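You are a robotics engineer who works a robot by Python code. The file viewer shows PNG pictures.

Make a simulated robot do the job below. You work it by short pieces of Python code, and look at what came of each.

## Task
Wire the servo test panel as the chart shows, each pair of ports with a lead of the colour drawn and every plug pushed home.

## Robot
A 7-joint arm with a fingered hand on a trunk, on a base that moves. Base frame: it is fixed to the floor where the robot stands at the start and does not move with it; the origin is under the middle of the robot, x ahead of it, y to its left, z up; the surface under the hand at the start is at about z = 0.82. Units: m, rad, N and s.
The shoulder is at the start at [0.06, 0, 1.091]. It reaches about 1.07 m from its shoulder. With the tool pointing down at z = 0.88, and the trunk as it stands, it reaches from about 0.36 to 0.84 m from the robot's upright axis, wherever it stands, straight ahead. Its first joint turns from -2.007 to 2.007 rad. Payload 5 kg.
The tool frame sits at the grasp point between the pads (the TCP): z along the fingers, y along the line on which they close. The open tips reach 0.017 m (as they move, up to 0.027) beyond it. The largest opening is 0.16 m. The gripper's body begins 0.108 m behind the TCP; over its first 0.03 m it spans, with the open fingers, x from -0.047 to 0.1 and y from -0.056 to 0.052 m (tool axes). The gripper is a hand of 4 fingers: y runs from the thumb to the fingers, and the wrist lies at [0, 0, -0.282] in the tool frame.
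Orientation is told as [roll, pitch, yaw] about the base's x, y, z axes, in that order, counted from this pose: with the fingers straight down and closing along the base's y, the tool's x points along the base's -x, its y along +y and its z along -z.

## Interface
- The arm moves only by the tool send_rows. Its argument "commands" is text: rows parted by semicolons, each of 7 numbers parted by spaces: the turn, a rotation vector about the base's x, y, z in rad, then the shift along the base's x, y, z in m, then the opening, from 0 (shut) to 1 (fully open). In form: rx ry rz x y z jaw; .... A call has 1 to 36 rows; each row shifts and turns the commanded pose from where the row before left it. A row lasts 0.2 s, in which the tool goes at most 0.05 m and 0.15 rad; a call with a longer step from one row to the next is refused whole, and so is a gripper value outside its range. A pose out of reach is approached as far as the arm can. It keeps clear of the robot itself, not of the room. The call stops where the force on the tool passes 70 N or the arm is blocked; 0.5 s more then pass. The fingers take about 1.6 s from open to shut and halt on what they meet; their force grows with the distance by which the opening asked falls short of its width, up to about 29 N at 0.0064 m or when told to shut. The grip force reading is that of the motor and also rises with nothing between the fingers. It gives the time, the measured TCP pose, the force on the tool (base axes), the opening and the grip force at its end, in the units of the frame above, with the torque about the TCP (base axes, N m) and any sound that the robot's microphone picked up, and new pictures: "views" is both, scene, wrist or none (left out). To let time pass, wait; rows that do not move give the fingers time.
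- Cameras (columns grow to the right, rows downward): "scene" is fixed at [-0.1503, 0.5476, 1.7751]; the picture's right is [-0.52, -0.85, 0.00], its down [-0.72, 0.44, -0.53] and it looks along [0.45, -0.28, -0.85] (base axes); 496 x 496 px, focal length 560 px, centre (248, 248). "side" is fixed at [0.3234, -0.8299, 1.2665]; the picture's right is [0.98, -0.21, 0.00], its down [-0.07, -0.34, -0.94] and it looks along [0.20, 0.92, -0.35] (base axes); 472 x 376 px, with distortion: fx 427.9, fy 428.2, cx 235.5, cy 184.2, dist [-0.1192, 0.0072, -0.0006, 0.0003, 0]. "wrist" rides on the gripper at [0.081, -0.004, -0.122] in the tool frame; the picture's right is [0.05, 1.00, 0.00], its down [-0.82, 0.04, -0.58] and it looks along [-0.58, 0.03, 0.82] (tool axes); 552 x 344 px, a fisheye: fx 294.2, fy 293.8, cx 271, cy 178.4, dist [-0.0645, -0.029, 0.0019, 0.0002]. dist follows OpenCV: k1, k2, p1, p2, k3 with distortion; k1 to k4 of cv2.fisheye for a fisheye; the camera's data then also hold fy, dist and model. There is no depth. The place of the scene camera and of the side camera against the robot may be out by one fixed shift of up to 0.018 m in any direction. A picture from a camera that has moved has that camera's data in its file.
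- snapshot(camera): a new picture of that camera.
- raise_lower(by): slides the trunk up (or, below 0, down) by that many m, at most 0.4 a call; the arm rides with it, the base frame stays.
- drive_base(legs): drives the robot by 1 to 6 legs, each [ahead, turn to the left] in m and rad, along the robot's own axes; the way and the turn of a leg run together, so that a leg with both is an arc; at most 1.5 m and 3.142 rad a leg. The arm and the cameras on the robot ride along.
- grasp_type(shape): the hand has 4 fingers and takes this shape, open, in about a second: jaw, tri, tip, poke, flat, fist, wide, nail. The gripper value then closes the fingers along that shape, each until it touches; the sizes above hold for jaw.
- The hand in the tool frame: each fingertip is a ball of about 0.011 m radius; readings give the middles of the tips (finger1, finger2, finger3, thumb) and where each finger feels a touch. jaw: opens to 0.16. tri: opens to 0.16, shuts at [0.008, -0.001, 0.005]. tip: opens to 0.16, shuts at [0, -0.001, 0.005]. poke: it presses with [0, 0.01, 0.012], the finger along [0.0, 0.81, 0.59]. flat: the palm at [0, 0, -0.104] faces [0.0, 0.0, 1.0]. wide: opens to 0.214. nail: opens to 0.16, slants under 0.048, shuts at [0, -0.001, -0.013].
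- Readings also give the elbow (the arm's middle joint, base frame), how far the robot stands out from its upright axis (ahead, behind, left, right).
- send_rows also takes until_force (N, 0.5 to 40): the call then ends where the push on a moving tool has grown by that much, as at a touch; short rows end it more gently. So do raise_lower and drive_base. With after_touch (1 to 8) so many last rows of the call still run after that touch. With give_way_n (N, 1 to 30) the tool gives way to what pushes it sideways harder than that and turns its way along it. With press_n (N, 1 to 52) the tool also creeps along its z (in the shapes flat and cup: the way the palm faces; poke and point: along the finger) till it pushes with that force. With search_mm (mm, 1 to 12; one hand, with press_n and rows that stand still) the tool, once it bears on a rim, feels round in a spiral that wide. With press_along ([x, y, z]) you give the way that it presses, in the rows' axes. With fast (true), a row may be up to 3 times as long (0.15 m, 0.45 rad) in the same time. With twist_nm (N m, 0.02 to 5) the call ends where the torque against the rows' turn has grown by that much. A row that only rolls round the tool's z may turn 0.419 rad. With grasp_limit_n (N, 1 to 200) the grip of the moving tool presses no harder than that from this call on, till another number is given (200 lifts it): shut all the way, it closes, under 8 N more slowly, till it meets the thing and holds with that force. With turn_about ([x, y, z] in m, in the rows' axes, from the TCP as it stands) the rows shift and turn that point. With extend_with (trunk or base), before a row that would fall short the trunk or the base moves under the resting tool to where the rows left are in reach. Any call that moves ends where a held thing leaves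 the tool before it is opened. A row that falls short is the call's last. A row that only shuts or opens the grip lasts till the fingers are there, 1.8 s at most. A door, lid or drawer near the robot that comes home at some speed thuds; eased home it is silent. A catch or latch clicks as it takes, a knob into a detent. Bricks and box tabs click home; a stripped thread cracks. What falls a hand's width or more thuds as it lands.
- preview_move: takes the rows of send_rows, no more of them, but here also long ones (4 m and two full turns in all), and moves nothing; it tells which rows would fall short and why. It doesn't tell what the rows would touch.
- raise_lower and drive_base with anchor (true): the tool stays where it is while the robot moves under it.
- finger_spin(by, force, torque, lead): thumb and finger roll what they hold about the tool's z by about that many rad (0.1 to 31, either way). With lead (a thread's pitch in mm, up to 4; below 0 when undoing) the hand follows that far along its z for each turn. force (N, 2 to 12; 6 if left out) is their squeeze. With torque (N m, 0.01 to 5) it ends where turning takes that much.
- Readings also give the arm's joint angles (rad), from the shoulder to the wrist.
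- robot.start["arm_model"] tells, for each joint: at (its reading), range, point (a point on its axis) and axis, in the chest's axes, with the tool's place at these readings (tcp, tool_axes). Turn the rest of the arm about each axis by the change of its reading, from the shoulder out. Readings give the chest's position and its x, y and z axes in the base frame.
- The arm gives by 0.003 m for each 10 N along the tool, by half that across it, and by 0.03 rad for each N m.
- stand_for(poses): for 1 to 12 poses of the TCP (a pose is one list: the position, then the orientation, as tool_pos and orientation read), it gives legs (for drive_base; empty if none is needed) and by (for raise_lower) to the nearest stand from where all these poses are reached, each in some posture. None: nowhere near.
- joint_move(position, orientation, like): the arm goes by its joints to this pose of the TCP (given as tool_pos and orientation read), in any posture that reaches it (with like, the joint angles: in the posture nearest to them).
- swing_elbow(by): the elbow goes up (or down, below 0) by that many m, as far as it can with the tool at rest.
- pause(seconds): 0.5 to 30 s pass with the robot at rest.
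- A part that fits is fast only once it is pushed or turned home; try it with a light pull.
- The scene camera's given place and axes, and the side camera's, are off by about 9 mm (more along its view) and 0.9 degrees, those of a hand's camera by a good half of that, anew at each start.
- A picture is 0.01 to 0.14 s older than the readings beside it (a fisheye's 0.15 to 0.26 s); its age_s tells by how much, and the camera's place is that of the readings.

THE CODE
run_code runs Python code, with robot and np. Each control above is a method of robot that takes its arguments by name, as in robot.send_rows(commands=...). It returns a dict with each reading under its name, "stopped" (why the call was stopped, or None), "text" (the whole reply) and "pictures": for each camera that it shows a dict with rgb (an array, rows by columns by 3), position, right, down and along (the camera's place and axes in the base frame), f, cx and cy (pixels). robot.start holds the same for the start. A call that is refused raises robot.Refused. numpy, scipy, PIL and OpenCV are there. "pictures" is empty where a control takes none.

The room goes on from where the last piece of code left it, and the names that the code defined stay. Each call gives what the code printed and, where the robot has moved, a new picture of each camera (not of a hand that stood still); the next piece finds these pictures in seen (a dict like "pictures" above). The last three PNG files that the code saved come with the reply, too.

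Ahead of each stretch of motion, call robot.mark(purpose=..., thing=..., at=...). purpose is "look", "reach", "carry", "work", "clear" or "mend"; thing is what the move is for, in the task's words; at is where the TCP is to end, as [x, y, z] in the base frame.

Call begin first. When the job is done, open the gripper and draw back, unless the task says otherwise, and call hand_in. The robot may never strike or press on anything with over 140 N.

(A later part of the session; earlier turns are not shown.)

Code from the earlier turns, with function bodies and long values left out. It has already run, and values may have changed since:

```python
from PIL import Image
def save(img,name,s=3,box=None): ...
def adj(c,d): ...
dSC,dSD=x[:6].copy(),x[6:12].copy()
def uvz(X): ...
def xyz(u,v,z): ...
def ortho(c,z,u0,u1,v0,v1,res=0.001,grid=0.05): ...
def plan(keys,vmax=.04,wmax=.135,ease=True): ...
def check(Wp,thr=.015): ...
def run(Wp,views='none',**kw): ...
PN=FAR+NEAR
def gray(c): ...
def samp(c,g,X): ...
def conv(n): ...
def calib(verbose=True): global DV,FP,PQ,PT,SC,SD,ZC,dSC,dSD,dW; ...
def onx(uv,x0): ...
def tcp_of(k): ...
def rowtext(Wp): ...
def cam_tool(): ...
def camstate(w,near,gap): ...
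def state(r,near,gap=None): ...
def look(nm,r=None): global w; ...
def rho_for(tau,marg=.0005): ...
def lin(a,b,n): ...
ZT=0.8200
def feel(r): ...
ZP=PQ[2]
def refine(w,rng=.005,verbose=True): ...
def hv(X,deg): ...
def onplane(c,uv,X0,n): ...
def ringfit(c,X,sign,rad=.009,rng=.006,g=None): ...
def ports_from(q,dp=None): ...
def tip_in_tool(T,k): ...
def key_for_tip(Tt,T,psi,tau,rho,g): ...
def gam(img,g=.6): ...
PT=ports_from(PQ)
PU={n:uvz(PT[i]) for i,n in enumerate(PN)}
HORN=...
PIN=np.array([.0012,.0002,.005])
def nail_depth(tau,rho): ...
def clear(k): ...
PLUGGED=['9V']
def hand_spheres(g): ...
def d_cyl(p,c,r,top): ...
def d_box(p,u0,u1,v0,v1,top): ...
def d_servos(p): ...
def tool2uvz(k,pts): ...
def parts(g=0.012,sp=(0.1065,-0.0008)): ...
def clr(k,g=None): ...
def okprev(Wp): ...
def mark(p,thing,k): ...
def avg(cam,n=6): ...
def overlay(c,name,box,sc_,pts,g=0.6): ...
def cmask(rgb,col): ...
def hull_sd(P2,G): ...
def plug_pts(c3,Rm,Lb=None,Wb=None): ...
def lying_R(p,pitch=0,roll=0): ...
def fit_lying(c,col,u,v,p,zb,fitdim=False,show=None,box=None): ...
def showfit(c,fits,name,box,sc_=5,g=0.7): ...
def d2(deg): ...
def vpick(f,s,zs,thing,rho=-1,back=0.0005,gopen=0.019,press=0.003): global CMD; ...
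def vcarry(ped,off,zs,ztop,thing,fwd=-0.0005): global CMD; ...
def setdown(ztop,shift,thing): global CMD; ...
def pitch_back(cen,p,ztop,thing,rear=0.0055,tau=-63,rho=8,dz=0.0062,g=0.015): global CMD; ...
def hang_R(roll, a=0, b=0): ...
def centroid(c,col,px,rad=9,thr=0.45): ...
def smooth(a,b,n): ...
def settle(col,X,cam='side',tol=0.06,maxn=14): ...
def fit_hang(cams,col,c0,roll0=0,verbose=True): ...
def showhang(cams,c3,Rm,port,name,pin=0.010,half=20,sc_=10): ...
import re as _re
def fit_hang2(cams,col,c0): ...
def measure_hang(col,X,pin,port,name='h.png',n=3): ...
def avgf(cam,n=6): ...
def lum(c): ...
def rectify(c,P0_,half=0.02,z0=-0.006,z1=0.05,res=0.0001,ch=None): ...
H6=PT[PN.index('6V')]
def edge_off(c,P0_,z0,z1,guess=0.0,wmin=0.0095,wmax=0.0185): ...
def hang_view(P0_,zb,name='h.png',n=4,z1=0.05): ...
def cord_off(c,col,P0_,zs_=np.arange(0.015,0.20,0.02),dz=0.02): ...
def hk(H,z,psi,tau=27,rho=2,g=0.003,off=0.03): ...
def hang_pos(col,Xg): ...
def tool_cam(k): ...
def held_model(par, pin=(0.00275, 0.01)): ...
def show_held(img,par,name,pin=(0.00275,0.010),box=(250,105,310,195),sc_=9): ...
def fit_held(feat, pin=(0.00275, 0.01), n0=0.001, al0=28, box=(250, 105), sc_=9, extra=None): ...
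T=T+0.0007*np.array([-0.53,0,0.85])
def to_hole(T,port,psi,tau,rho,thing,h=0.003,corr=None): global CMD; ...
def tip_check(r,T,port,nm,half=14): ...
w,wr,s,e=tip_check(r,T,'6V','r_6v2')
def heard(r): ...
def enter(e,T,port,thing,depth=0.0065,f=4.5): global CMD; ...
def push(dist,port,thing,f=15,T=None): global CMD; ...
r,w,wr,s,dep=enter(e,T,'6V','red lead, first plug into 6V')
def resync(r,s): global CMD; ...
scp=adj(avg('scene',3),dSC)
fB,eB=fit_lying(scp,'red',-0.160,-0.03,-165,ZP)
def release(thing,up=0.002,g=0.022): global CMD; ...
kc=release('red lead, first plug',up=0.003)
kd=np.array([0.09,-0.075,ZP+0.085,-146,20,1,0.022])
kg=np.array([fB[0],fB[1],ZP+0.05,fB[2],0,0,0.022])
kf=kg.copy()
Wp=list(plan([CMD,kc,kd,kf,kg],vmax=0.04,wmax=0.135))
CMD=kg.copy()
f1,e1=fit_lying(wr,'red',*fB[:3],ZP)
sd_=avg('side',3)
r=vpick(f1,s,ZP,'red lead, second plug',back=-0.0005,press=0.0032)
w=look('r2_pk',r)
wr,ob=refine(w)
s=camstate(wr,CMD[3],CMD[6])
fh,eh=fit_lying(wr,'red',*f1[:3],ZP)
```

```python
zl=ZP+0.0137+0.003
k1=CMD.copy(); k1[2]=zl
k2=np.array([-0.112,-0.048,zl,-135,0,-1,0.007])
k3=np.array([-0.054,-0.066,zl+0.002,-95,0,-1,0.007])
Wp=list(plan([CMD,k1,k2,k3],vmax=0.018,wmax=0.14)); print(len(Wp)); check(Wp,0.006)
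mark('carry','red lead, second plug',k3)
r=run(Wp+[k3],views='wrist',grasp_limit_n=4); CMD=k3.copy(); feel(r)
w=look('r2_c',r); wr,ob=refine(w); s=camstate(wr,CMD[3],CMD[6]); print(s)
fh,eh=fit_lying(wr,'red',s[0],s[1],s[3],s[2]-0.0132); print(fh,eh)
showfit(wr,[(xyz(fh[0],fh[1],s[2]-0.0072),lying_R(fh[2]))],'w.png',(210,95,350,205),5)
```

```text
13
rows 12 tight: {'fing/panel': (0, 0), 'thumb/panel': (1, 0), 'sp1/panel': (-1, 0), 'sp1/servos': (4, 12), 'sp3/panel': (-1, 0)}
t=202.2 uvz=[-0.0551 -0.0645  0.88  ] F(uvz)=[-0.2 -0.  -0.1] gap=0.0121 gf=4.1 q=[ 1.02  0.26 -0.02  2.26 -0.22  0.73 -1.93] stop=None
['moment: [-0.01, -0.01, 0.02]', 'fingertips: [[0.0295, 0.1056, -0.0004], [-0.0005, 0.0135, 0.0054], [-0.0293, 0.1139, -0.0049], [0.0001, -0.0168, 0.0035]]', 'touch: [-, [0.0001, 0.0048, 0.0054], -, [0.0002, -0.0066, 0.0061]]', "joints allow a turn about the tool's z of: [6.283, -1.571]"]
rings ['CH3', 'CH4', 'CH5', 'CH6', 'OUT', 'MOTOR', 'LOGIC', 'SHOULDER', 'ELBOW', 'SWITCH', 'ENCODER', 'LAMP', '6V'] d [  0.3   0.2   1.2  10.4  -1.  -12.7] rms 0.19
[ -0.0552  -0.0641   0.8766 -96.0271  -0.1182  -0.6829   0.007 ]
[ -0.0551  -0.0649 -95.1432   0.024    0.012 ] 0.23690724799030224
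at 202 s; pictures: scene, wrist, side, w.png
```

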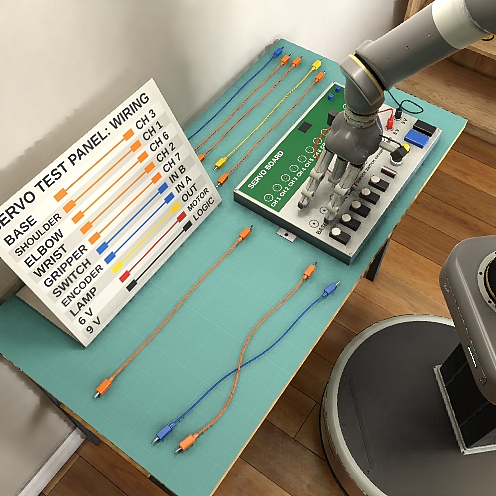

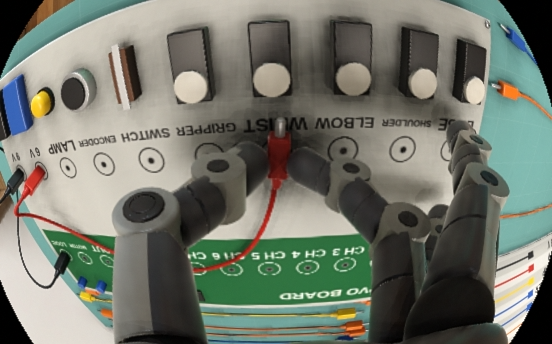

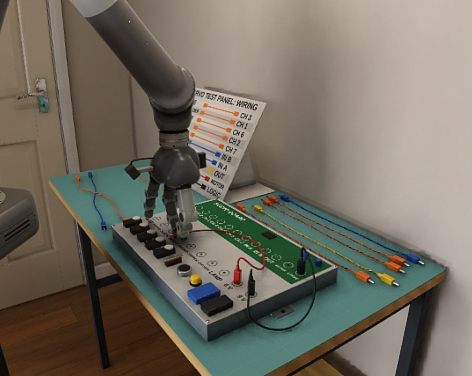

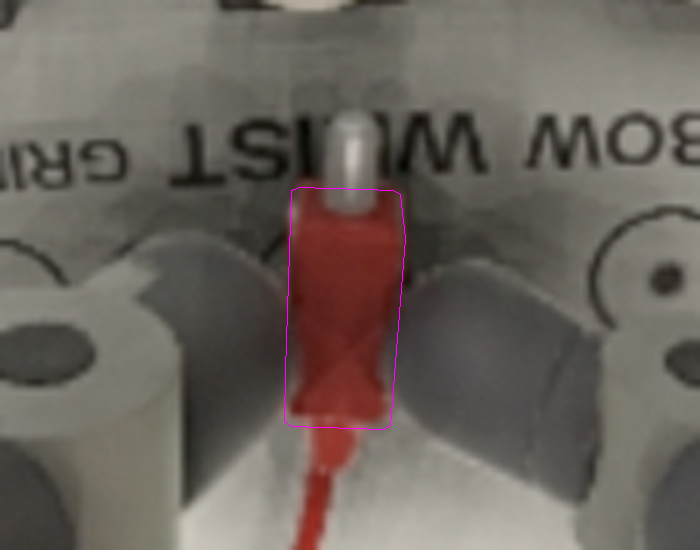

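```python
def d_servos(p):
    d=p[...,2]-ZP
    for h_ in HORN:
        d=np.minimum(d,d_cyl(p,h_,0.009,ZP+0.0133)); d=np.minimum(d,d_box(p,h_[0]-0.01,h_[0]+0.01,-0.138,-0.098,ZP+0.0115))
    return d
def parts(g=0.012,sp=(0.1225,-0.0125)):
    t=np.linspace(0,0.03,11)[:,None]
    th=np.array([0,-0.0112-g/2,0.003])+t*np.array([0,-0.8,-0.6])
    fi=np.array([0,0.0088+g/2,0.005])+t*np.array([0,0.81,-0.59])
    nail=np.array([[-0.0085,-0.019-g/2,0.019],[0.0085,-0.019-g/2,0.019]])
    return {'th':(th,0.0111),'fi':(fi,0.0105),'nail':(nail,0.0),'sp':(np.array([[-0.0294,sp[0],sp[1]]]),0.011)}
hc=HORN[3][:2]; res_=[]
for psi in (-100,-92,-84,-76):
  for lat in (-0.001,0,0.001,0.002):
    for fw in (0.0005,0.0015):
      for tau,rho in ((-63,5),(-63,7),(-58,4),(-58,6)):
        uv=hc+lat*d2(psi+90)+(fw-0.007)*d2(psi)
        for z in np.arange(0.018,0.026,0.0003):
            if all(min(v_[0] for v_ in clr([uv[0],uv[1],ZP+z,psi,tau,rho,g_]).values())>=0 for g_ in(0.012,0.016)): break
        res_.append((round(z+0.0148*np.sin(np.radians(rho)),4),round(z,4),psi,lat,fw,tau,rho))
res_.sort(); 
for x in res_[:14]: print(x)
```

```text
(np.float64(0.022), np.float64(0.021), -92, 0, 0.0005, -58, 4)
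(np.float64(0.0223), np.float64(0.0213), -100, -0.001, 0.0005, -58, 4)
(np.float64(0.0223), np.float64(0.0213), -92, 0, 0.0015, -58, 4)
(np.float64(0.0226), np.float64(0.0216), -100, -0.001, 0.0015, -58, 4)
(np.float64(0.0226), np.float64(0.0216), -92, -0.001, 0.0005, -58, 4)
(np.float64(0.0226), np.float64(0.0216), -92, -0.001, 0.0015, -58, 4)
(np.float64(0.0226), np.float64(0.0216), -92, 0.001, 0.0005, -58, 4)
(np.float64(0.0226), np.float64(0.0216), -84, 0.001, 0.0005, -58, 4)
(np.float64(0.0229), np.float64(0.0219), -100, 0, 0.0005, -58, 4)
(np.float64(0.0229), np.float64(0.0219), -100, 0, 0.0015, -58, 4)
(np.float64(0.0229), np.float64(0.0219), -92, 0.001, 0.0015, -58, 4)
(np.float64(0.0229), np.float64(0.0219), -84, 0, 0.0005, -58, 4)
(np.float64(0.0229), np.float64(0.0219), -84, 0, 0.0015, -58, 4)
(np.float64(0.0229), np.float64(0.0219), -84, 0.001, 0.0015, -58, 4)
at 202 s; pictures: none, as the robot has not moved
```

```python
off=np.array([(fh[:2]-s[:2])@d2(s[3]),(fh[:2]-s[:2])@d2(s[3]+90),0]); print(off)
psi=-91; cen=hc+0.001*d2(psi)
uv=cen-off[0]*d2(psi)-off[1]*d2(psi+90)
zt=ZP+0.0133
k2=np.array([-0.054,-0.078,zt+0.0137+0.004,-94,0,-1,0.007])
k3=np.array([uv[0],uv[1]+0.001,zt+0.0137+0.004,psi,0,-1,0.007])
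k4=np.array([uv[0],uv[1],zt+0.0137-0.0018,psi,0,-1,0.007])
Wp=list(plan([CMD,k2,k3],vmax=0.014,wmax=0.1))+list(lin(k3,k4,3))[1:]
mark('carry','red lead, second plug',k4)
r=run(Wp+[k4],views='wrist',grasp_limit_n=4); CMD=k4.copy(); feel(r)
w=look('r2_h',r); wr,ob=refine(w); s=camstate(wr,CMD[3],CMD[6]); print(s)
fh,eh=fit_lying(wr,'red',s[0],s[1],s[3],zt); print(fh,eh, (fh[:2]-hc)*1000)
showfit(wr,[(xyz(fh[0],fh[1],zt+.006),lying_R(fh[2]))],'w.png',(210,95,350,205),5)
```

```text
[0.0008 0.0002 0.    ]
t=204.3 uvz=[-0.0545 -0.1092  0.8891] F(uvz)=[-0.7 -0.2  2.6] gap=0.0121 gf=4.2 q=[ 1.05  0.15 -0.02  2.38 -0.21  0.71 -2.04] stop=None
['moment: [-0.03, -0.01, 0.0]', 'fingertips: [[0.0295, 0.1056, -0.0004], [0.0004, 0.0151, 0.0044], [-0.0293, 0.1139, -0.0049], [0.0001, -0.0168, 0.0035]]', 'touch: [-, [0.0005, 0.0064, 0.0044], -, [-0.0003, -0.0057, 0.0045]]', "joints allow a turn about the tool's z of: [6.283, -1.047]"]
rings ['CH2', 'CH3', 'CH4', 'CH5', 'CH6', 'MOTOR', 'BASE', 'WRIST', 'ENCODER', 'LAMP', '6V', '9V'] d [ 0.6  0.2  1.8 -1.2  4.3 -1.5] rms 0.17
[ -0.055   -0.1086   0.8848 -91.2309  -0.4179  -0.8477   0.007 ]
[ -0.0548  -0.1089 -90.6223   0.024    0.012 ] 0.23154378775530104 [-0.8524  1.4687]
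at 204 s; pictures: scene, wrist, side, w.png
```

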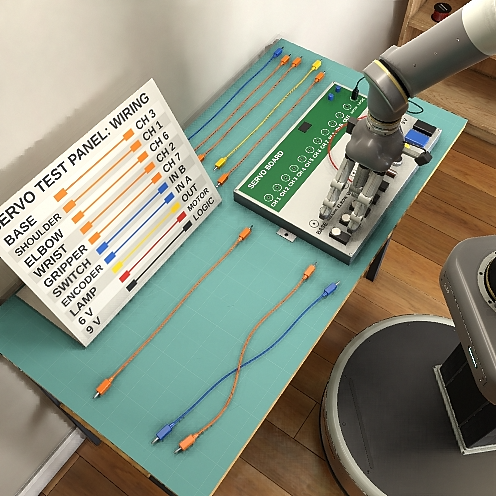

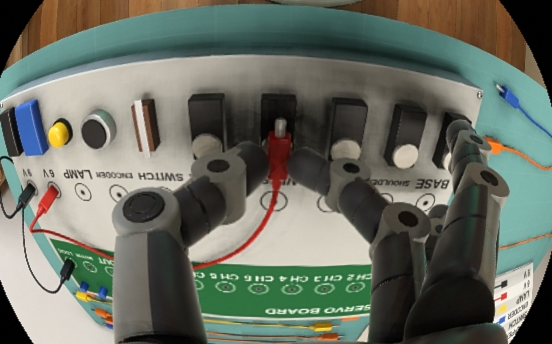

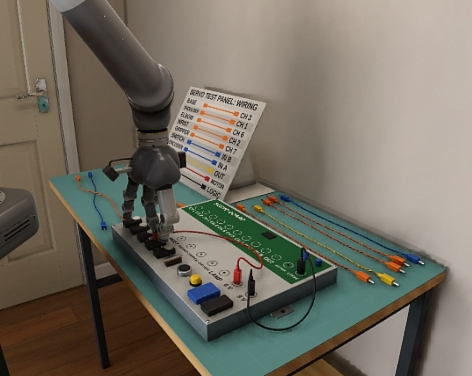

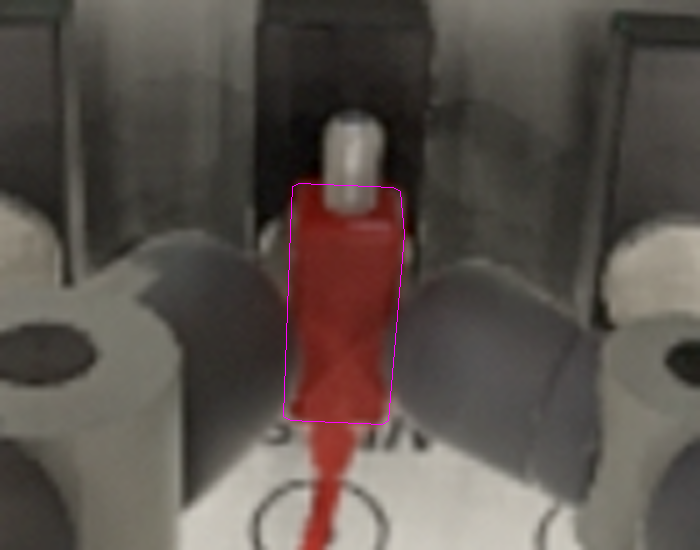

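```python
k1=CMD.copy(); k1[0]+=0.0008; k1[1]-=0.0028; k1[2]+=0.0005
r=run([CMD,(CMD+k1)/2,k1,k1]); CMD=k1.copy()
cen=hc+0.001*d2(-91)
r=pitch_back(cen+np.array([0,-0.0005]),-91,ZP+0.0133,'red lead, second plug',rear=0.005,tau=-61,rho=5.5,dz=0.0068,g=0.0162)
w=look('r2_rg',r); wr,ob=refine(w); s=camstate(wr,CMD[3],CMD[6]); print(s,state(r,CMD[3]))
fh,eh=fit_lying(wr,'red',*cen,-91,zt); print(fh,eh, (fh[:2]-hc)*1000)
showfit(wr,[(xyz(fh[0],fh[1],zt+.006),lying_R(fh[2]))],'w.png',(210,95,350,205),6)
```

```text
t=205.0 uvz=[-0.055  -0.112   0.8887] F(uvz)=[-0.7 -0.6  1.8] gap=0.0122 gf=4.5 q=[ 1.06  0.15 -0.03  2.38 -0.2   0.71 -2.04] stop=None
t=207.7 uvz=[-0.0543 -0.0992  0.8785] F(uvz)=[-0.4  1.4  2.6] gap=0.0153 gf=0.0 q=[ 0.94  0.92 -0.05  1.55 -0.86  2.15 -2.55] stop=None
['moment: [-0.04, -0.02, 0.03]', 'fingertips: [[0.0303, 0.1242, -0.0151], [0.0001, 0.0177, 0.0062], [-0.0301, 0.1219, -0.0117], [0.0001, -0.0199, 0.0045]]', 'touch: [-, -, -, [-0.006, -0.0257, 0.0059]]', "joints allow a turn about the tool's z of: [6.283, -0.524]"]
rings ['ELBOW', 'WRIST', 'GRIPPER', 'ENCODER', 'LAMP'] d [ 1.6 -1.2  0.8 -0.6 -0.5 -3.8] rms 0.10
[ -0.0545  -0.1023   0.8777 -91.3275 -61.1657   5.3312   0.0162] [ -0.0547  -0.1041   0.8771 -90.9701 -60.9956   5.2704   0.0153]
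[ -0.055   -0.1143 -97.1833   0.024    0.012 ] 0.12467956727649408 [-1.0691 -3.9833]
at 208 s; pictures: scene, wrist, side, w.png
```

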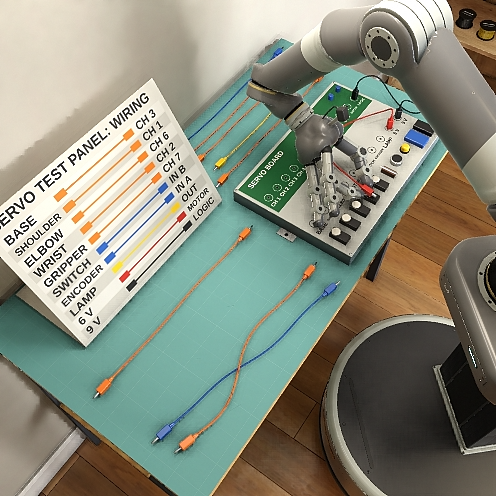

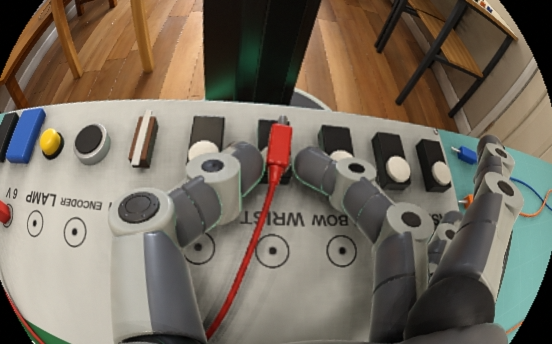

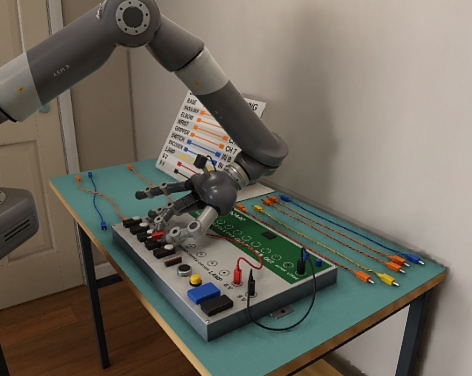

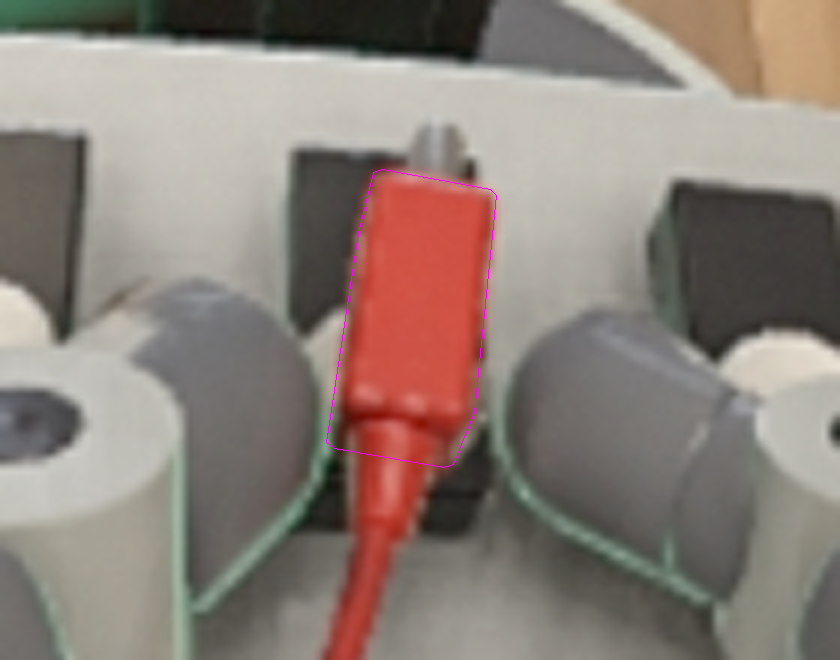

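```python
print('now',clr([-0.0546,-0.103,0.8774,-91,-61,5.3,0.0153]))
for psi in (-92,-86,-80):
  for tau,rho in ((-61,5),(-57,3.5),(-53,2)):
    uv=np.array([-0.0542,-0.1070])
    for z in np.arange(0.018,0.027,0.0002):
        c_=clr([uv[0],uv[1],ZP+z,psi,tau,rho,0.012])
        if min(v_[0] for v_ in c_.values())>=0: break
    print(psi,tau,rho,round(z,4),c_)
```

```text
now {'th': (-0.1, 3), 'fi': (1.6, 0), 'nail': (3.3, 0), 'sp': (3.0, 0)}
-92 -61 5 0.0216 {'th': (-0.0, 0), 'fi': (0.2, 0), 'nail': (4.2, 0), 'sp': (3.0, 0)}
-92 -57 3.5 0.0216 {'th': (0.4, 0), 'fi': (-0.0, 0), 'nail': (4.3, 0), 'sp': (2.0, 0)}
-92 -53 2 0.022 {'th': (1.1, 0), 'fi': (0.0, 0), 'nail': (5.0, 0), 'sp': (1.4, 0)}
-86 -61 5 0.0218 {'th': (-0.0, 0), 'fi': (0.2, 0), 'nail': (4.4, 0), 'sp': (1.8, 0)}
-86 -57 3.5 0.022 {'th': (0.7, 0), 'fi': (0.1, 0), 'nail': (4.7, 0), 'sp': (2.4, 0)}
-86 -53 2 0.0222 {'th': (1.3, 0), 'fi': (-0.0, 0), 'nail': (5.2, 0), 'sp': (1.6, 0)}
-80 -61 5 0.0268 {'th': (4.0, 0), 'fi': (4.4, 0), 'nail': (6.6, 0), 'sp': (-4.5, 0)}
-80 -57 3.5 0.0268 {'th': (4.6, 0), 'fi': (4.1, 0), 'nail': (6.3, 0), 'sp': (-4.9, 0)}
-80 -53 2 0.0268 {'th': (5.2, 0), 'fi': (3.8, 0), 'nail': (6.1, 0), 'sp': (-5.1, 0)}
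at 208 s; pictures: none, as the robot has not moved
```

```python
k1=CMD.copy(); k1[1]-=0.0047; k1[0]+=0.0002; k1[2]+=0.0009; k1[3]=-92.5
k2=k1.copy(); k2[6]=0.006
mark('reach','red lead, second plug',k2)
r=run([CMD,(CMD+k1)/2+[0,0,0.0005,0,0,0,0],k1,k1],views='wrist'); CMD=k1.copy()
w=look('r2_rg2',r); wr,ob=refine(w); s=camstate(wr,CMD[3],CMD[6])
fh,eh=fit_lying(wr,'red',*fh[:3],zt); rear=0.012-(fh[:2]-s[:2])@d2(fh[2]); print(s,fh,'pinch from rear',rear)
if 0.003<rear<0.009:
    r=run([CMD,k2,k2,k2],grasp_limit_n=8,views='wrist'); CMD=k2.copy(); feel(r)
    w=look('r2_gr',r)
save(gam(w['rgb'],0.7),'w.png',5,(210,95,350,205))
```

```text
t=208.4 uvz=[-0.0544 -0.1036  0.8789] F(uvz)=[-0.9  1.6  2. ] gap=0.0149 gf=0.0 q=[ 0.95  0.91 -0.06  1.56 -0.84  2.14 -2.54] stop=None
rings ['ELBOW', 'WRIST', 'GRIPPER', 'ENCODER', 'LAMP'] d [ 3.2  0.5 -0.5 -0.9 -1.4  9. ] rms 0.26
[ -0.0537  -0.1059   0.8787 -91.9262 -61.0358   5.079    0.0162] [ -0.0556  -0.1137 -98.9378   0.024    0.012 ] pinch from rear 0.003983537653447907
t=209.9 uvz=[-0.0543 -0.1037  0.8792] F(uvz)=[0.1 0.9 3.6] gap=0.0123 gf=7.4 q=[ 0.96  0.91 -0.05  1.56 -0.84  2.15 -2.55] stop=None
['moment: [0.32, 0.11, -0.03]', 'fingertips: [[0.0301, 0.0988, 0.0016], [0.0, 0.0139, 0.0049], [-0.0297, 0.1074, -0.0026], [0.0002, -0.0184, 0.003]]', 'touch: [-, [0.0013, 0.0055, 0.0062], [-0.0375, 0.1057, 0.0038], [-0.002, -0.0079, 0.005]]', "joints allow a turn about the tool's z of: [6.283, -0.698]"]
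at 210 s; pictures: scene, wrist, side, w.png
```

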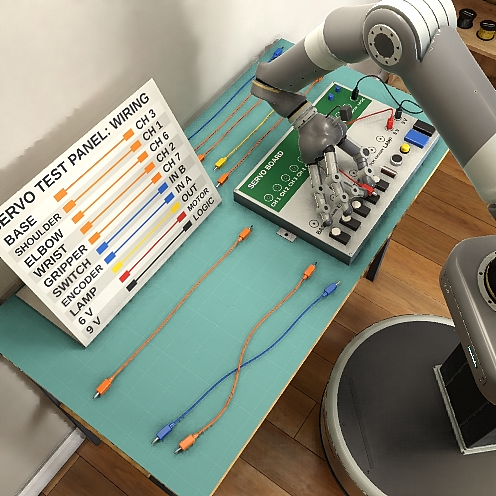

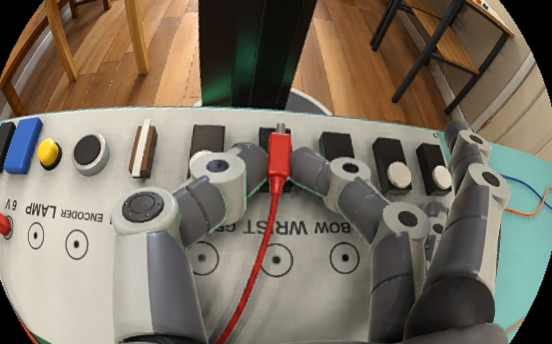

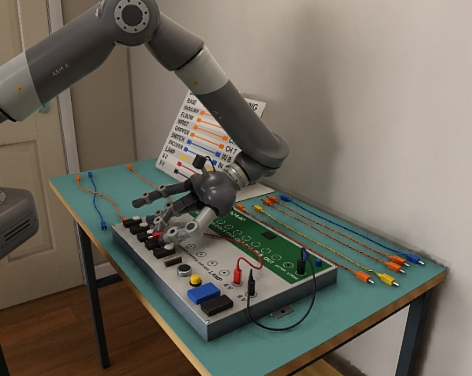

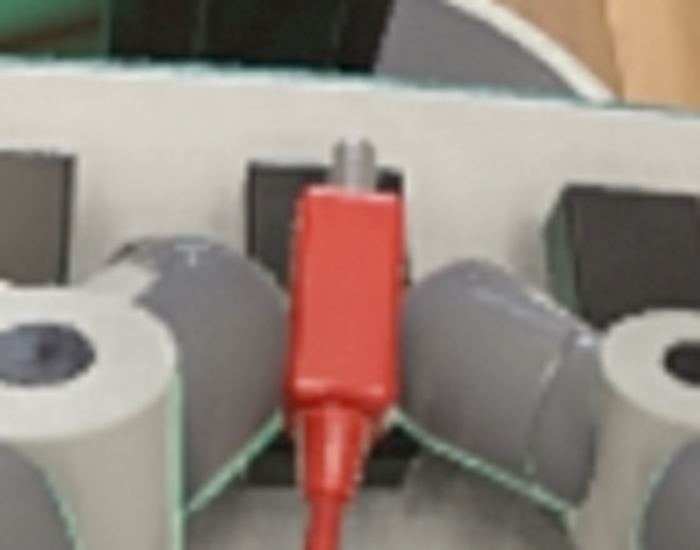

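```python
PM=PU['MOTOR']; g=0.003
ks=[CMD,
 np.array([CMD[0],CMD[1]+0.002,ZP+0.05,-93,-60,5,g]),
 np.array([0.0,-0.07,ZP+0.14,-115,-40,4,g]),
 np.array([0.16,-0.02,ZP+0.235,-155,2,2,g]),
 np.array([0.245,0.02,ZP+0.20,-172,24,2,g]),
 np.array([0.20,0.048,ZP+0.115,-175,29,2,g]),
 np.array([PM[0],PM[1],ZP+0.052,-175,29,2,g])]
Wp=list(plan(ks,vmax=0.04,wmax=0.135)); print(len(Wp)); check(Wp[2:],0.012)
if okprev(Wp):
    mark('carry','red lead, second plug to MOTOR',ks[-1])
    r=run(Wp+[ks[-1]]*2,views='wrist',grasp_limit_n=16); CMD=ks[-1].copy(); feel(r)
    w=look('r_mo'); wr,ob=refine(w); s=camstate(wr,CMD[3],CMD[6]); print(s)
    save(gam(w['rgb'],0.7),'w.png',9,(250,105,310,195))
```

```text
24
rows 21 tight: {}
every row is in reach
t=215.2 uvz=[0.154  0.0548 0.9141] F(uvz)=[ 0.4  0.  -0.1] gap=0.0104 gf=7.5 q=[ 0.67  0.55 -0.58  1.89 -0.45  0.61 -0.37] stop=None
['moment: [0.02, 0.02, -0.03]', 'fingertips: [[0.0299, 0.0947, 0.005], [0.0004, 0.0136, 0.0057], [-0.0311, 0.0941, 0.0044], [0.0001, -0.0174, 0.0028]]', 'touch: [-, [-0.0003, 0.0046, 0.0056], -, [-0.0001, -0.0074, 0.0043]]', "joints allow a turn about the tool's z of: [4.887, -2.967]"]
rings ['OUT', 'MOTOR', 'LOGIC', 'LAMP', '6V', '9V'] d [-0.8 -0.6  0.7 -2.   1.4  0.5] rms 0.13
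[   0.1558    0.0545    0.9103 -175.1538   29.0856    1.8819    0.003 ]
at 215 s; pictures: scene, wrist, side, w.png
```

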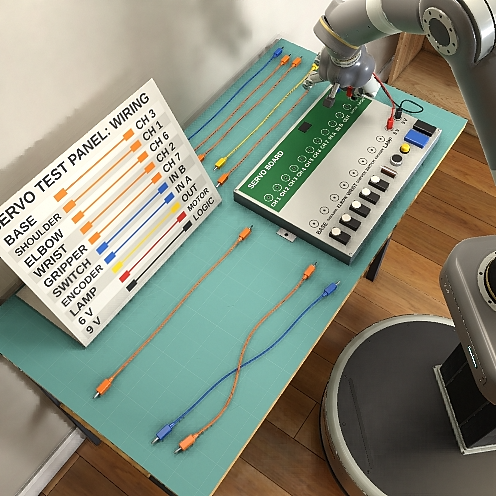

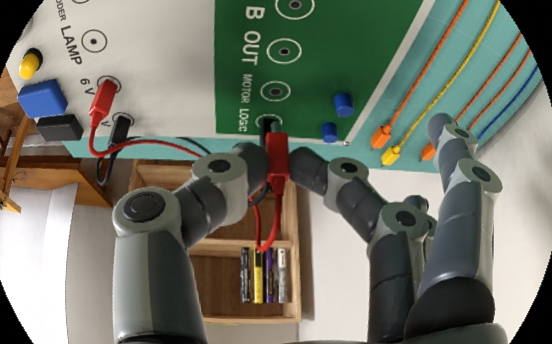

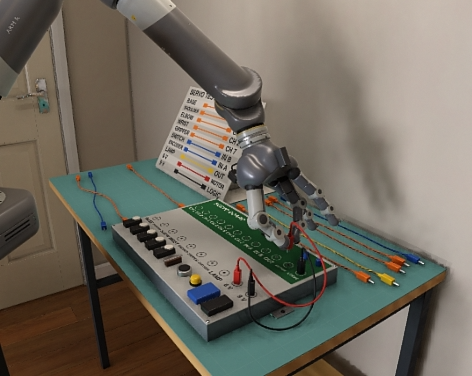

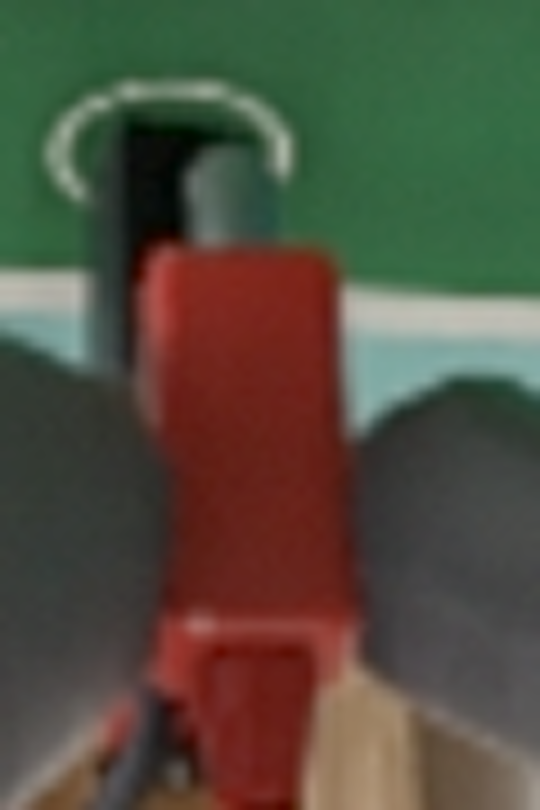

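```python
feat=dict(tip=(232,145),fl=(160,247),fr=(338,250),rl=(174,620),rr=(355,624),rb=680)
par,T=fit_held(feat,n0=0.003,al0=33)
HM=PT[PN.index('MOTOR')]
Tw=xyz(*tool2uvz(s,[T+PIN])[0]); print(uvz(Tw)-PM)
c3,Rm,*_=held_model(par); Tb=xyz(*tool2uvz(s,[c3+Rm[:,0]*0.012])[0]); Tr=xyz(*tool2uvz(s,[c3-Rm[:,0]*0.022])[0])
sdp=adj(avg('side',4),dSD); scp=adj(avg('scene',4),dSC)
overlay(scp,'sc.png',(335,72,375,112),12,[Tw,Tb,Tr,HM],0.9)
overlay(sdp,'sd.png',(268,222,313,272),12,[Tw,Tb,Tr,HM],0.6)
```

```text
par [ 1.5 -0.9  5.7 36.9 -3.2  4.3] sd [0.4 0.1 0.7 0.8 0.4 1.4] tip [ 0.0147 -0.0022  0.0233] res [-1.9 -0.  -0.1  1.4  0.1  2.2 -1.1 -0.4  1.1 -1.2 -0.1 -0.7  0.6  0.5]
[-0.0017 -0.0008  0.0262]
at 215 s; pictures: sc.png, sd.png
```

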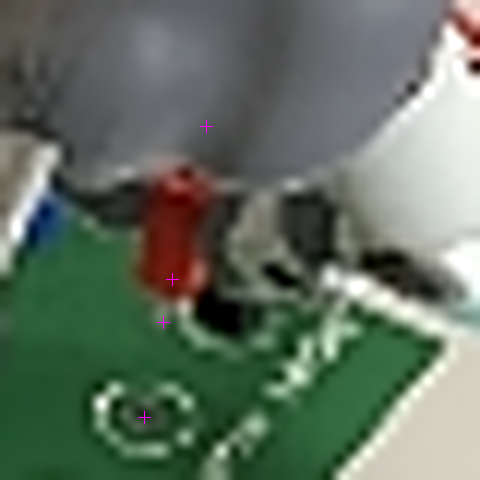

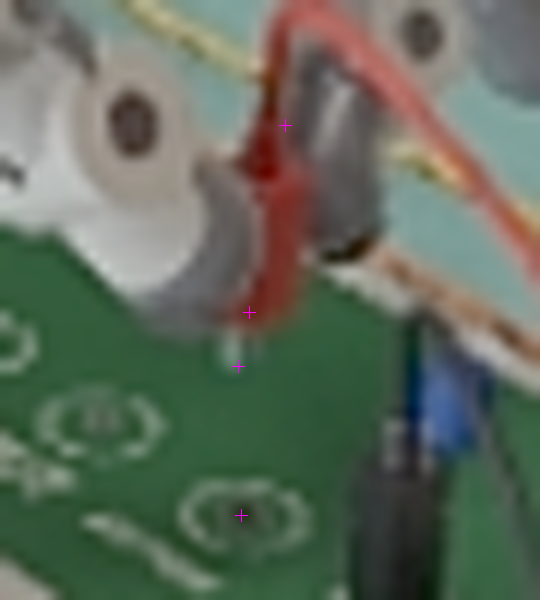

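```python
T=T+0.0005*np.array([-0.53,0,0.85])
r=to_hole(T,'MOTOR',-175,33,3.5,'red lead, second plug to MOTOR',corr=np.array([0.0008,-0.0003,-0.001]))
w,wr,s,e=tip_check(r,T,'MOTOR','r_mo2')
```

```text
t=216.5 uvz=[0.1545 0.0541 0.891 ] F(uvz)=[0.  1.4 0.2] gap=0.0108 gf=7.5 q=[ 0.59  0.61 -0.64  1.95 -0.51  0.48 -0.18] stop=None
rings ['INB', 'OUT', 'MOTOR', 'ENCODER', 'LAMP', '6V', '9V'] d [-0.3 -1.1  0.4  0.4  1.2  2.1] rms 0.09
state [   0.156     0.0549    0.8878 -175.0054   32.9532    3.4893    0.003 ] tip err mm [0.7 0.6 3.5]
at 217 s; pictures: scene, wrist, side, t.png
```

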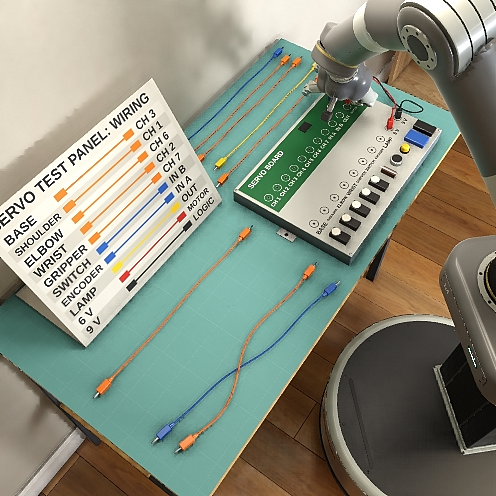

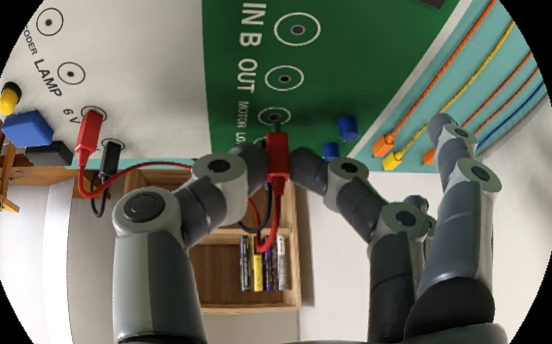

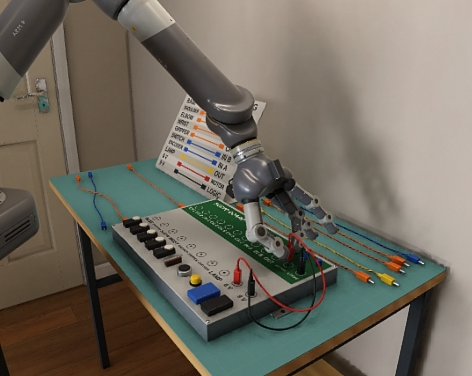

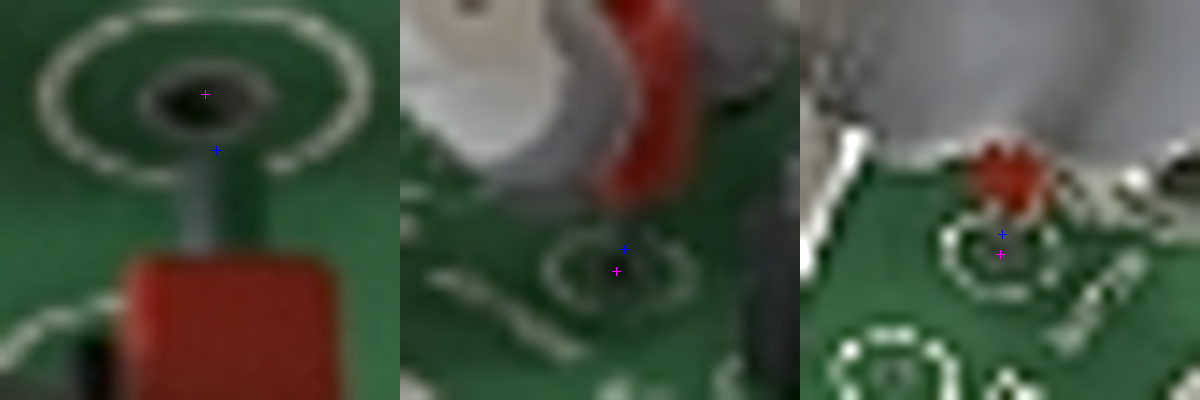

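```python
def enter(e,T,port,thing,depth=0.0065,f=4.0,gain=1.3):
    global CMD
    k1=CMD.copy(); k1[:2]-=gain*e[:2]; k1[2]-=max(e[2]-0.002,0)
    k2=k1.copy(); k2[2]=CMD[2]-e[2]-depth
    n=int(np.ceil((k1[2]-k2[2])/0.0013)); Wp=[CMD]+list(lin(k1,k2,n))
    mark('work',thing,k2)
    r=run(Wp,until_force=f,views='none')
    w=look('in_'+port); wr,ob=refine(w); s=camstate(wr,CMD[3],CMD[6]); tz=tool2uvz(s,[T+PIN])[0][2]-ZP
    CMD=k2.copy()
    if r['stopped']: resync(r,s)
    print('tip depth mm',round(-tz*1000,1),heard(r)); return r,w,wr,s,-tz
def push(dist,port,thing,f=15,T=None,**kw):
    global CMD
    k2=CMD.copy(); k2[2]-=dist; n=int(np.ceil(dist/0.0014)); Wp=list(lin(CMD,k2,n))
    mark('work',thing,k2)
    r=run(Wp,until_force=f,views='wrist',**kw); CMD=k2.copy()
    feel(r); w=look('home_'+port); wr,ob=refine(w); s=camstate(wr,CMD[3],CMD[6])
    if r['stopped']: resync(r,s)
    print(heard(r),'pinch h mm',round((s[2]-ZP)*1000,1),'cmd-act',round((CMD[2]-s[2])*1000,1),'tip depth',None if T is None else round((ZP-tool2uvz(s,[T+PIN])[0][2])*1000,1))
    overlay(wr,'w.png',(245,100,315,190),7,[PT[PN.index(port)]],0.6); return r,w,wr,s
r,w,wr,s,dep=enter(e,T,'MOTOR','red lead, second plug into MOTOR')
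if dep>0.0025:
    k=CMD.copy(); k[6]=0.0
    r=run([CMD,k,k],grasp_limit_n=18); CMD=k.copy(); feel(r)
    r,w,wr,s=push(0.0135,'MOTOR','red lead, second plug into MOTOR',16,T)
else: overlay(wr,'w.png',(245,100,315,190),7,[HM],0.6)
```

```text
t=218.6 uvz=[0.1526 0.0538 0.8826] F(uvz)=[-0.1  0.8  2. ] gap=0.0100 gf=7.8 q=[ 0.59  0.63 -0.64  1.95 -0.5   0.46 -0.17] stop=None
rings ['INB', 'OUT', 'MOTOR', 'ENCODER', 'LAMP', '6V', '9V'] d [-0.6  0.5  1.1  0.3  0.4  0.1] rms 0.07
tip depth mm 5.3 []
t=219.3 uvz=[0.1527 0.0536 0.8827] F(uvz)=[ 0.5 -0.1  1.2] gap=0.0099 gf=8.2 q=[ 0.59  0.63 -0.64  1.95 -0.5   0.46 -0.17] stop=None
['moment: [-0.02, 0.0, -0.02]', 'fingertips: [[0.0299, 0.0947, 0.005], [-0.0001, 0.012, 0.0037], [-0.0311, 0.0941, 0.0044], [-0.0002, -0.0157, 0.0036]]', 'touch: [-, [-0.0001, 0.0032, 0.0049], -, [0.0007, -0.008, 0.003]]', "joints allow a turn about the tool's z of: [4.712, -3.316]"]
t=222.2 uvz=[0.1533 0.054  0.8772] F(uvz)=[0.7 0.7 4.3] gap=0.0099 gf=18.0 q=[ 0.59  0.64 -0.64  1.96 -0.5   0.43 -0.15] stop=stopped in row 10: the force on the tool changed by as much as was asked; the commanded pose now lies on the row's line, as far along as the tool got
['moment: [0.0, 0.0, -0.03]', 'fingertips: [[0.0299, 0.0947, 0.005], [-0.0001, 0.0102, 0.0054], [-0.0311, 0.0941, 0.0044], [0.0007, -0.015, 0.0033]]', 'touch: [-, [-0.0003, 0.0042, 0.0036], -, [-0.0002, -0.0082, 0.0029]]', "joints allow a turn about the tool's z of: [4.712, -3.316]"]
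rings ['INB', 'OUT', 'ENCODER', 'LAMP', '6V', '9V'] d [-0.2 -0.7  1.8 -0.5 -1.2  0.8] rms 0.06
['heard: snap'] pinch h mm 16.5 cmd-act -2.8 tip depth 11.3
at 222 s; pictures: scene, wrist, side, w.png
```

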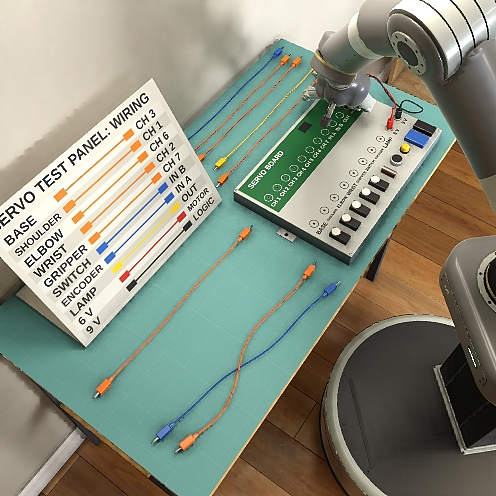

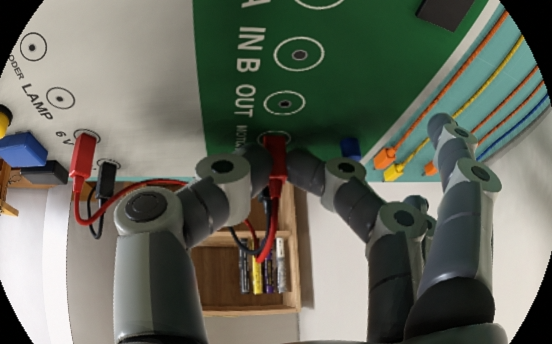

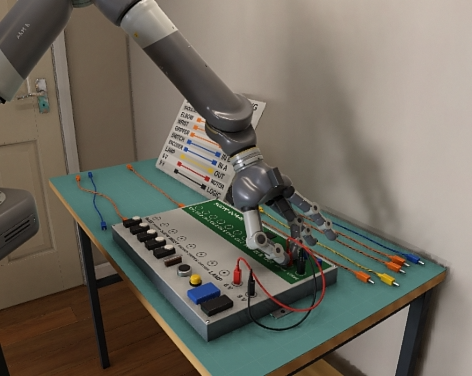

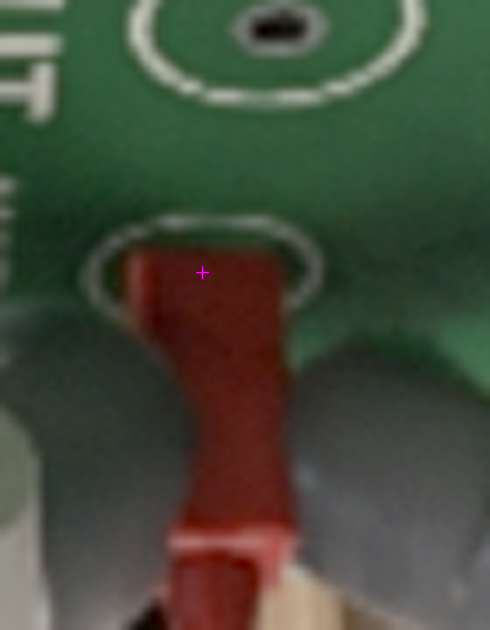

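```python
kc=release('red lead, second plug',up=0.003)
PLUGGED.append('MOTOR')
kd=np.array([0.115,0.056,ZP+0.085,-185,24,1,0.022])
ke=np.array([0.12,0.10,ZP+0.14,-262,0,0,0.022])
Wp=list(plan([CMD,kc,kd,ke],vmax=0.035,wmax=0.14)); print(len(Wp)); check(Wp[1:],0.012)
mark('reach','yellow lead, first plug',ke)
r=run(Wp+[ke,ke],views='wrist'); CMD=ke.copy()
w=look('far',r); wr,ob=refine(w); s=camstate(wr,CMD[3],CMD[6]); print(s)
o=ortho(wr,ZT+0.008,0.0,0.34,0.11,0.38,res=0.0004,grid=0.05); Image.fromarray(o).save('o.png')
print(uvz(np.array([*r['robot x, y, heading'][:2],0])), uvz(np.zeros(3)))
```

```text
t=223.6 uvz=[0.1515 0.0534 0.878 ] F(uvz)=[-0.7  0.5  0.5] gap=0.0228 gf=0.0 q=[ 0.58  0.64 -0.64  1.96 -0.5   0.44 -0.15] stop=None
16
rows 14 tight: {'fing/MOTOR': (2, 0), 'thumb/MOTOR': (7, 0)}
t=227.3 uvz=[0.1186 0.0978 1.0026] F(uvz)=[ 0.7 -0.5 -0.5] gap=0.0213 gf=0.1 q=[ 0.81  0.65 -0.68  1.4  -0.01  1.46  0.25] stop=None
rings ['CH1', 'CH2', 'CH3', 'CH4', 'CH5', 'CH6', 'CH7', 'INA', 'INB', 'OUT', 'MOTOR', 'BASE', 'SHOULDER', 'ELBOW', 'LAMP'] d [ 0.7 -0.7  0.  -1.4 -1.7 -0.3] rms 0.16
[   0.1201    0.1008    0.9966 -262.3328    0.0827    0.018     0.022 ]
[-0.1291 -0.4903  0.    ] [-0.2264 -0.3881  0.    ]
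at 227 s; pictures: scene, wrist, side, o.png
```

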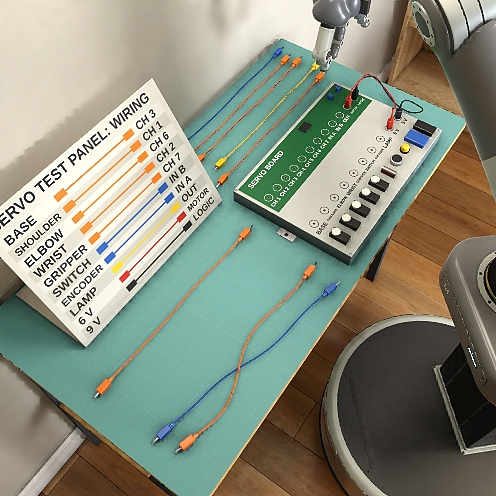

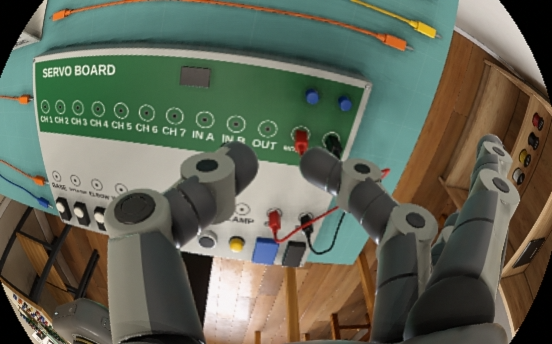

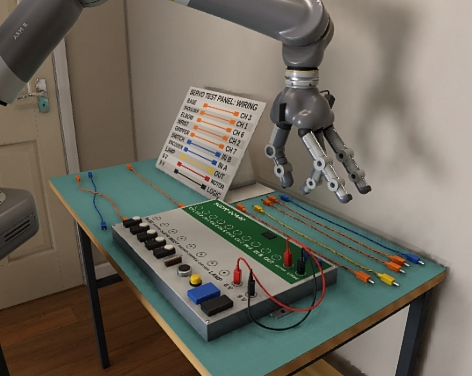

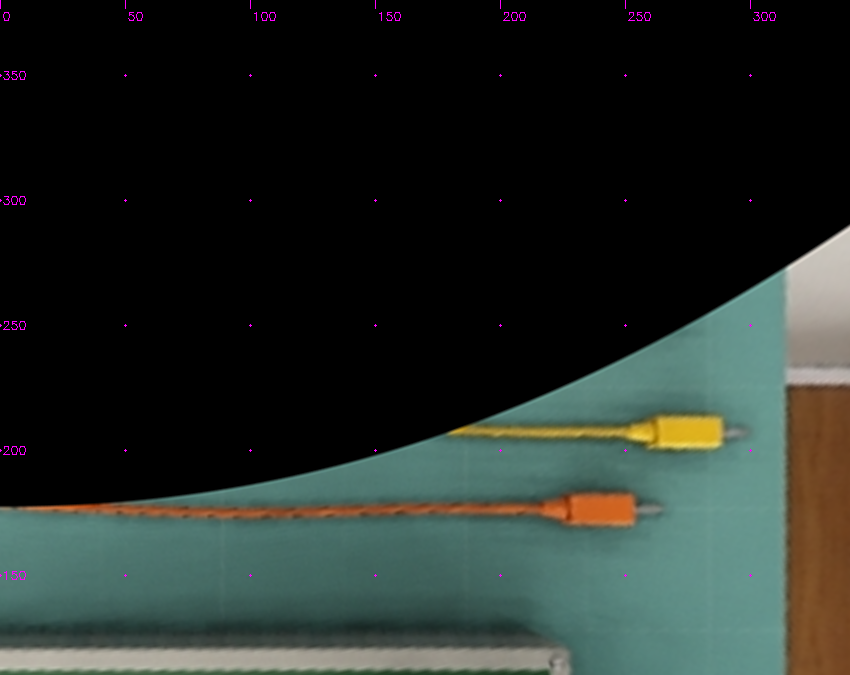

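```python
sdp=adj(avg('side',4),dSD); scp=adj(avg('scene',4),dSC)
G0={'o3':('orange',0.238,0.176),'y':('yellow',0.273,0.207),'o4':('orange',0.25,0.252),'o5':('orange',0.24,0.281),'b2':('blue',0.254,0.312)}
for n_,(col,u_,v_) in G0.items():
    print(n_,[np.round(fit_lying(c,col,u_,v_,0,ZT)[0][:3],4) for c in ((sdp,scp,wr) if n_ in('o3','y') else (sdp,scp))])
o1=ortho(scp,ZT+0.004,-0.25,0.34,0.11,0.39,res=0.0006,grid=0.05); o2=ortho(sdp,ZT+0.004,-0.25,0.34,0.11,0.39,res=0.0006,grid=0.05)
Image.fromarray(np.vstack([o1,o2])).save('o.png')
```

```text
o3 [array([0.2368, 0.1773, 1.9939]), array([ 0.2388,  0.1764, -2.3836]), array([0.2396, 0.1767, 0.8206])]
y [array([0.271 , 0.2081, 2.396 ]), array([ 0.2647,  0.206 , -4.0916]), array([ 0.2737,  0.2075, -0.4252])]
o4 [array([ 0.25  ,  0.2613, 15.4841]), array([  0.2521,   0.2561, -60.111 ])]
o5 [array([ 0.25  ,  0.2613, 15.3888]), array([  0.2521,   0.2561, -60.071 ])]
b2 [array([0.2553, 0.3175, 0.475 ]), array([ 0.2561,  0.3159, -0.3931])]
at 227 s; pictures: o.png
```

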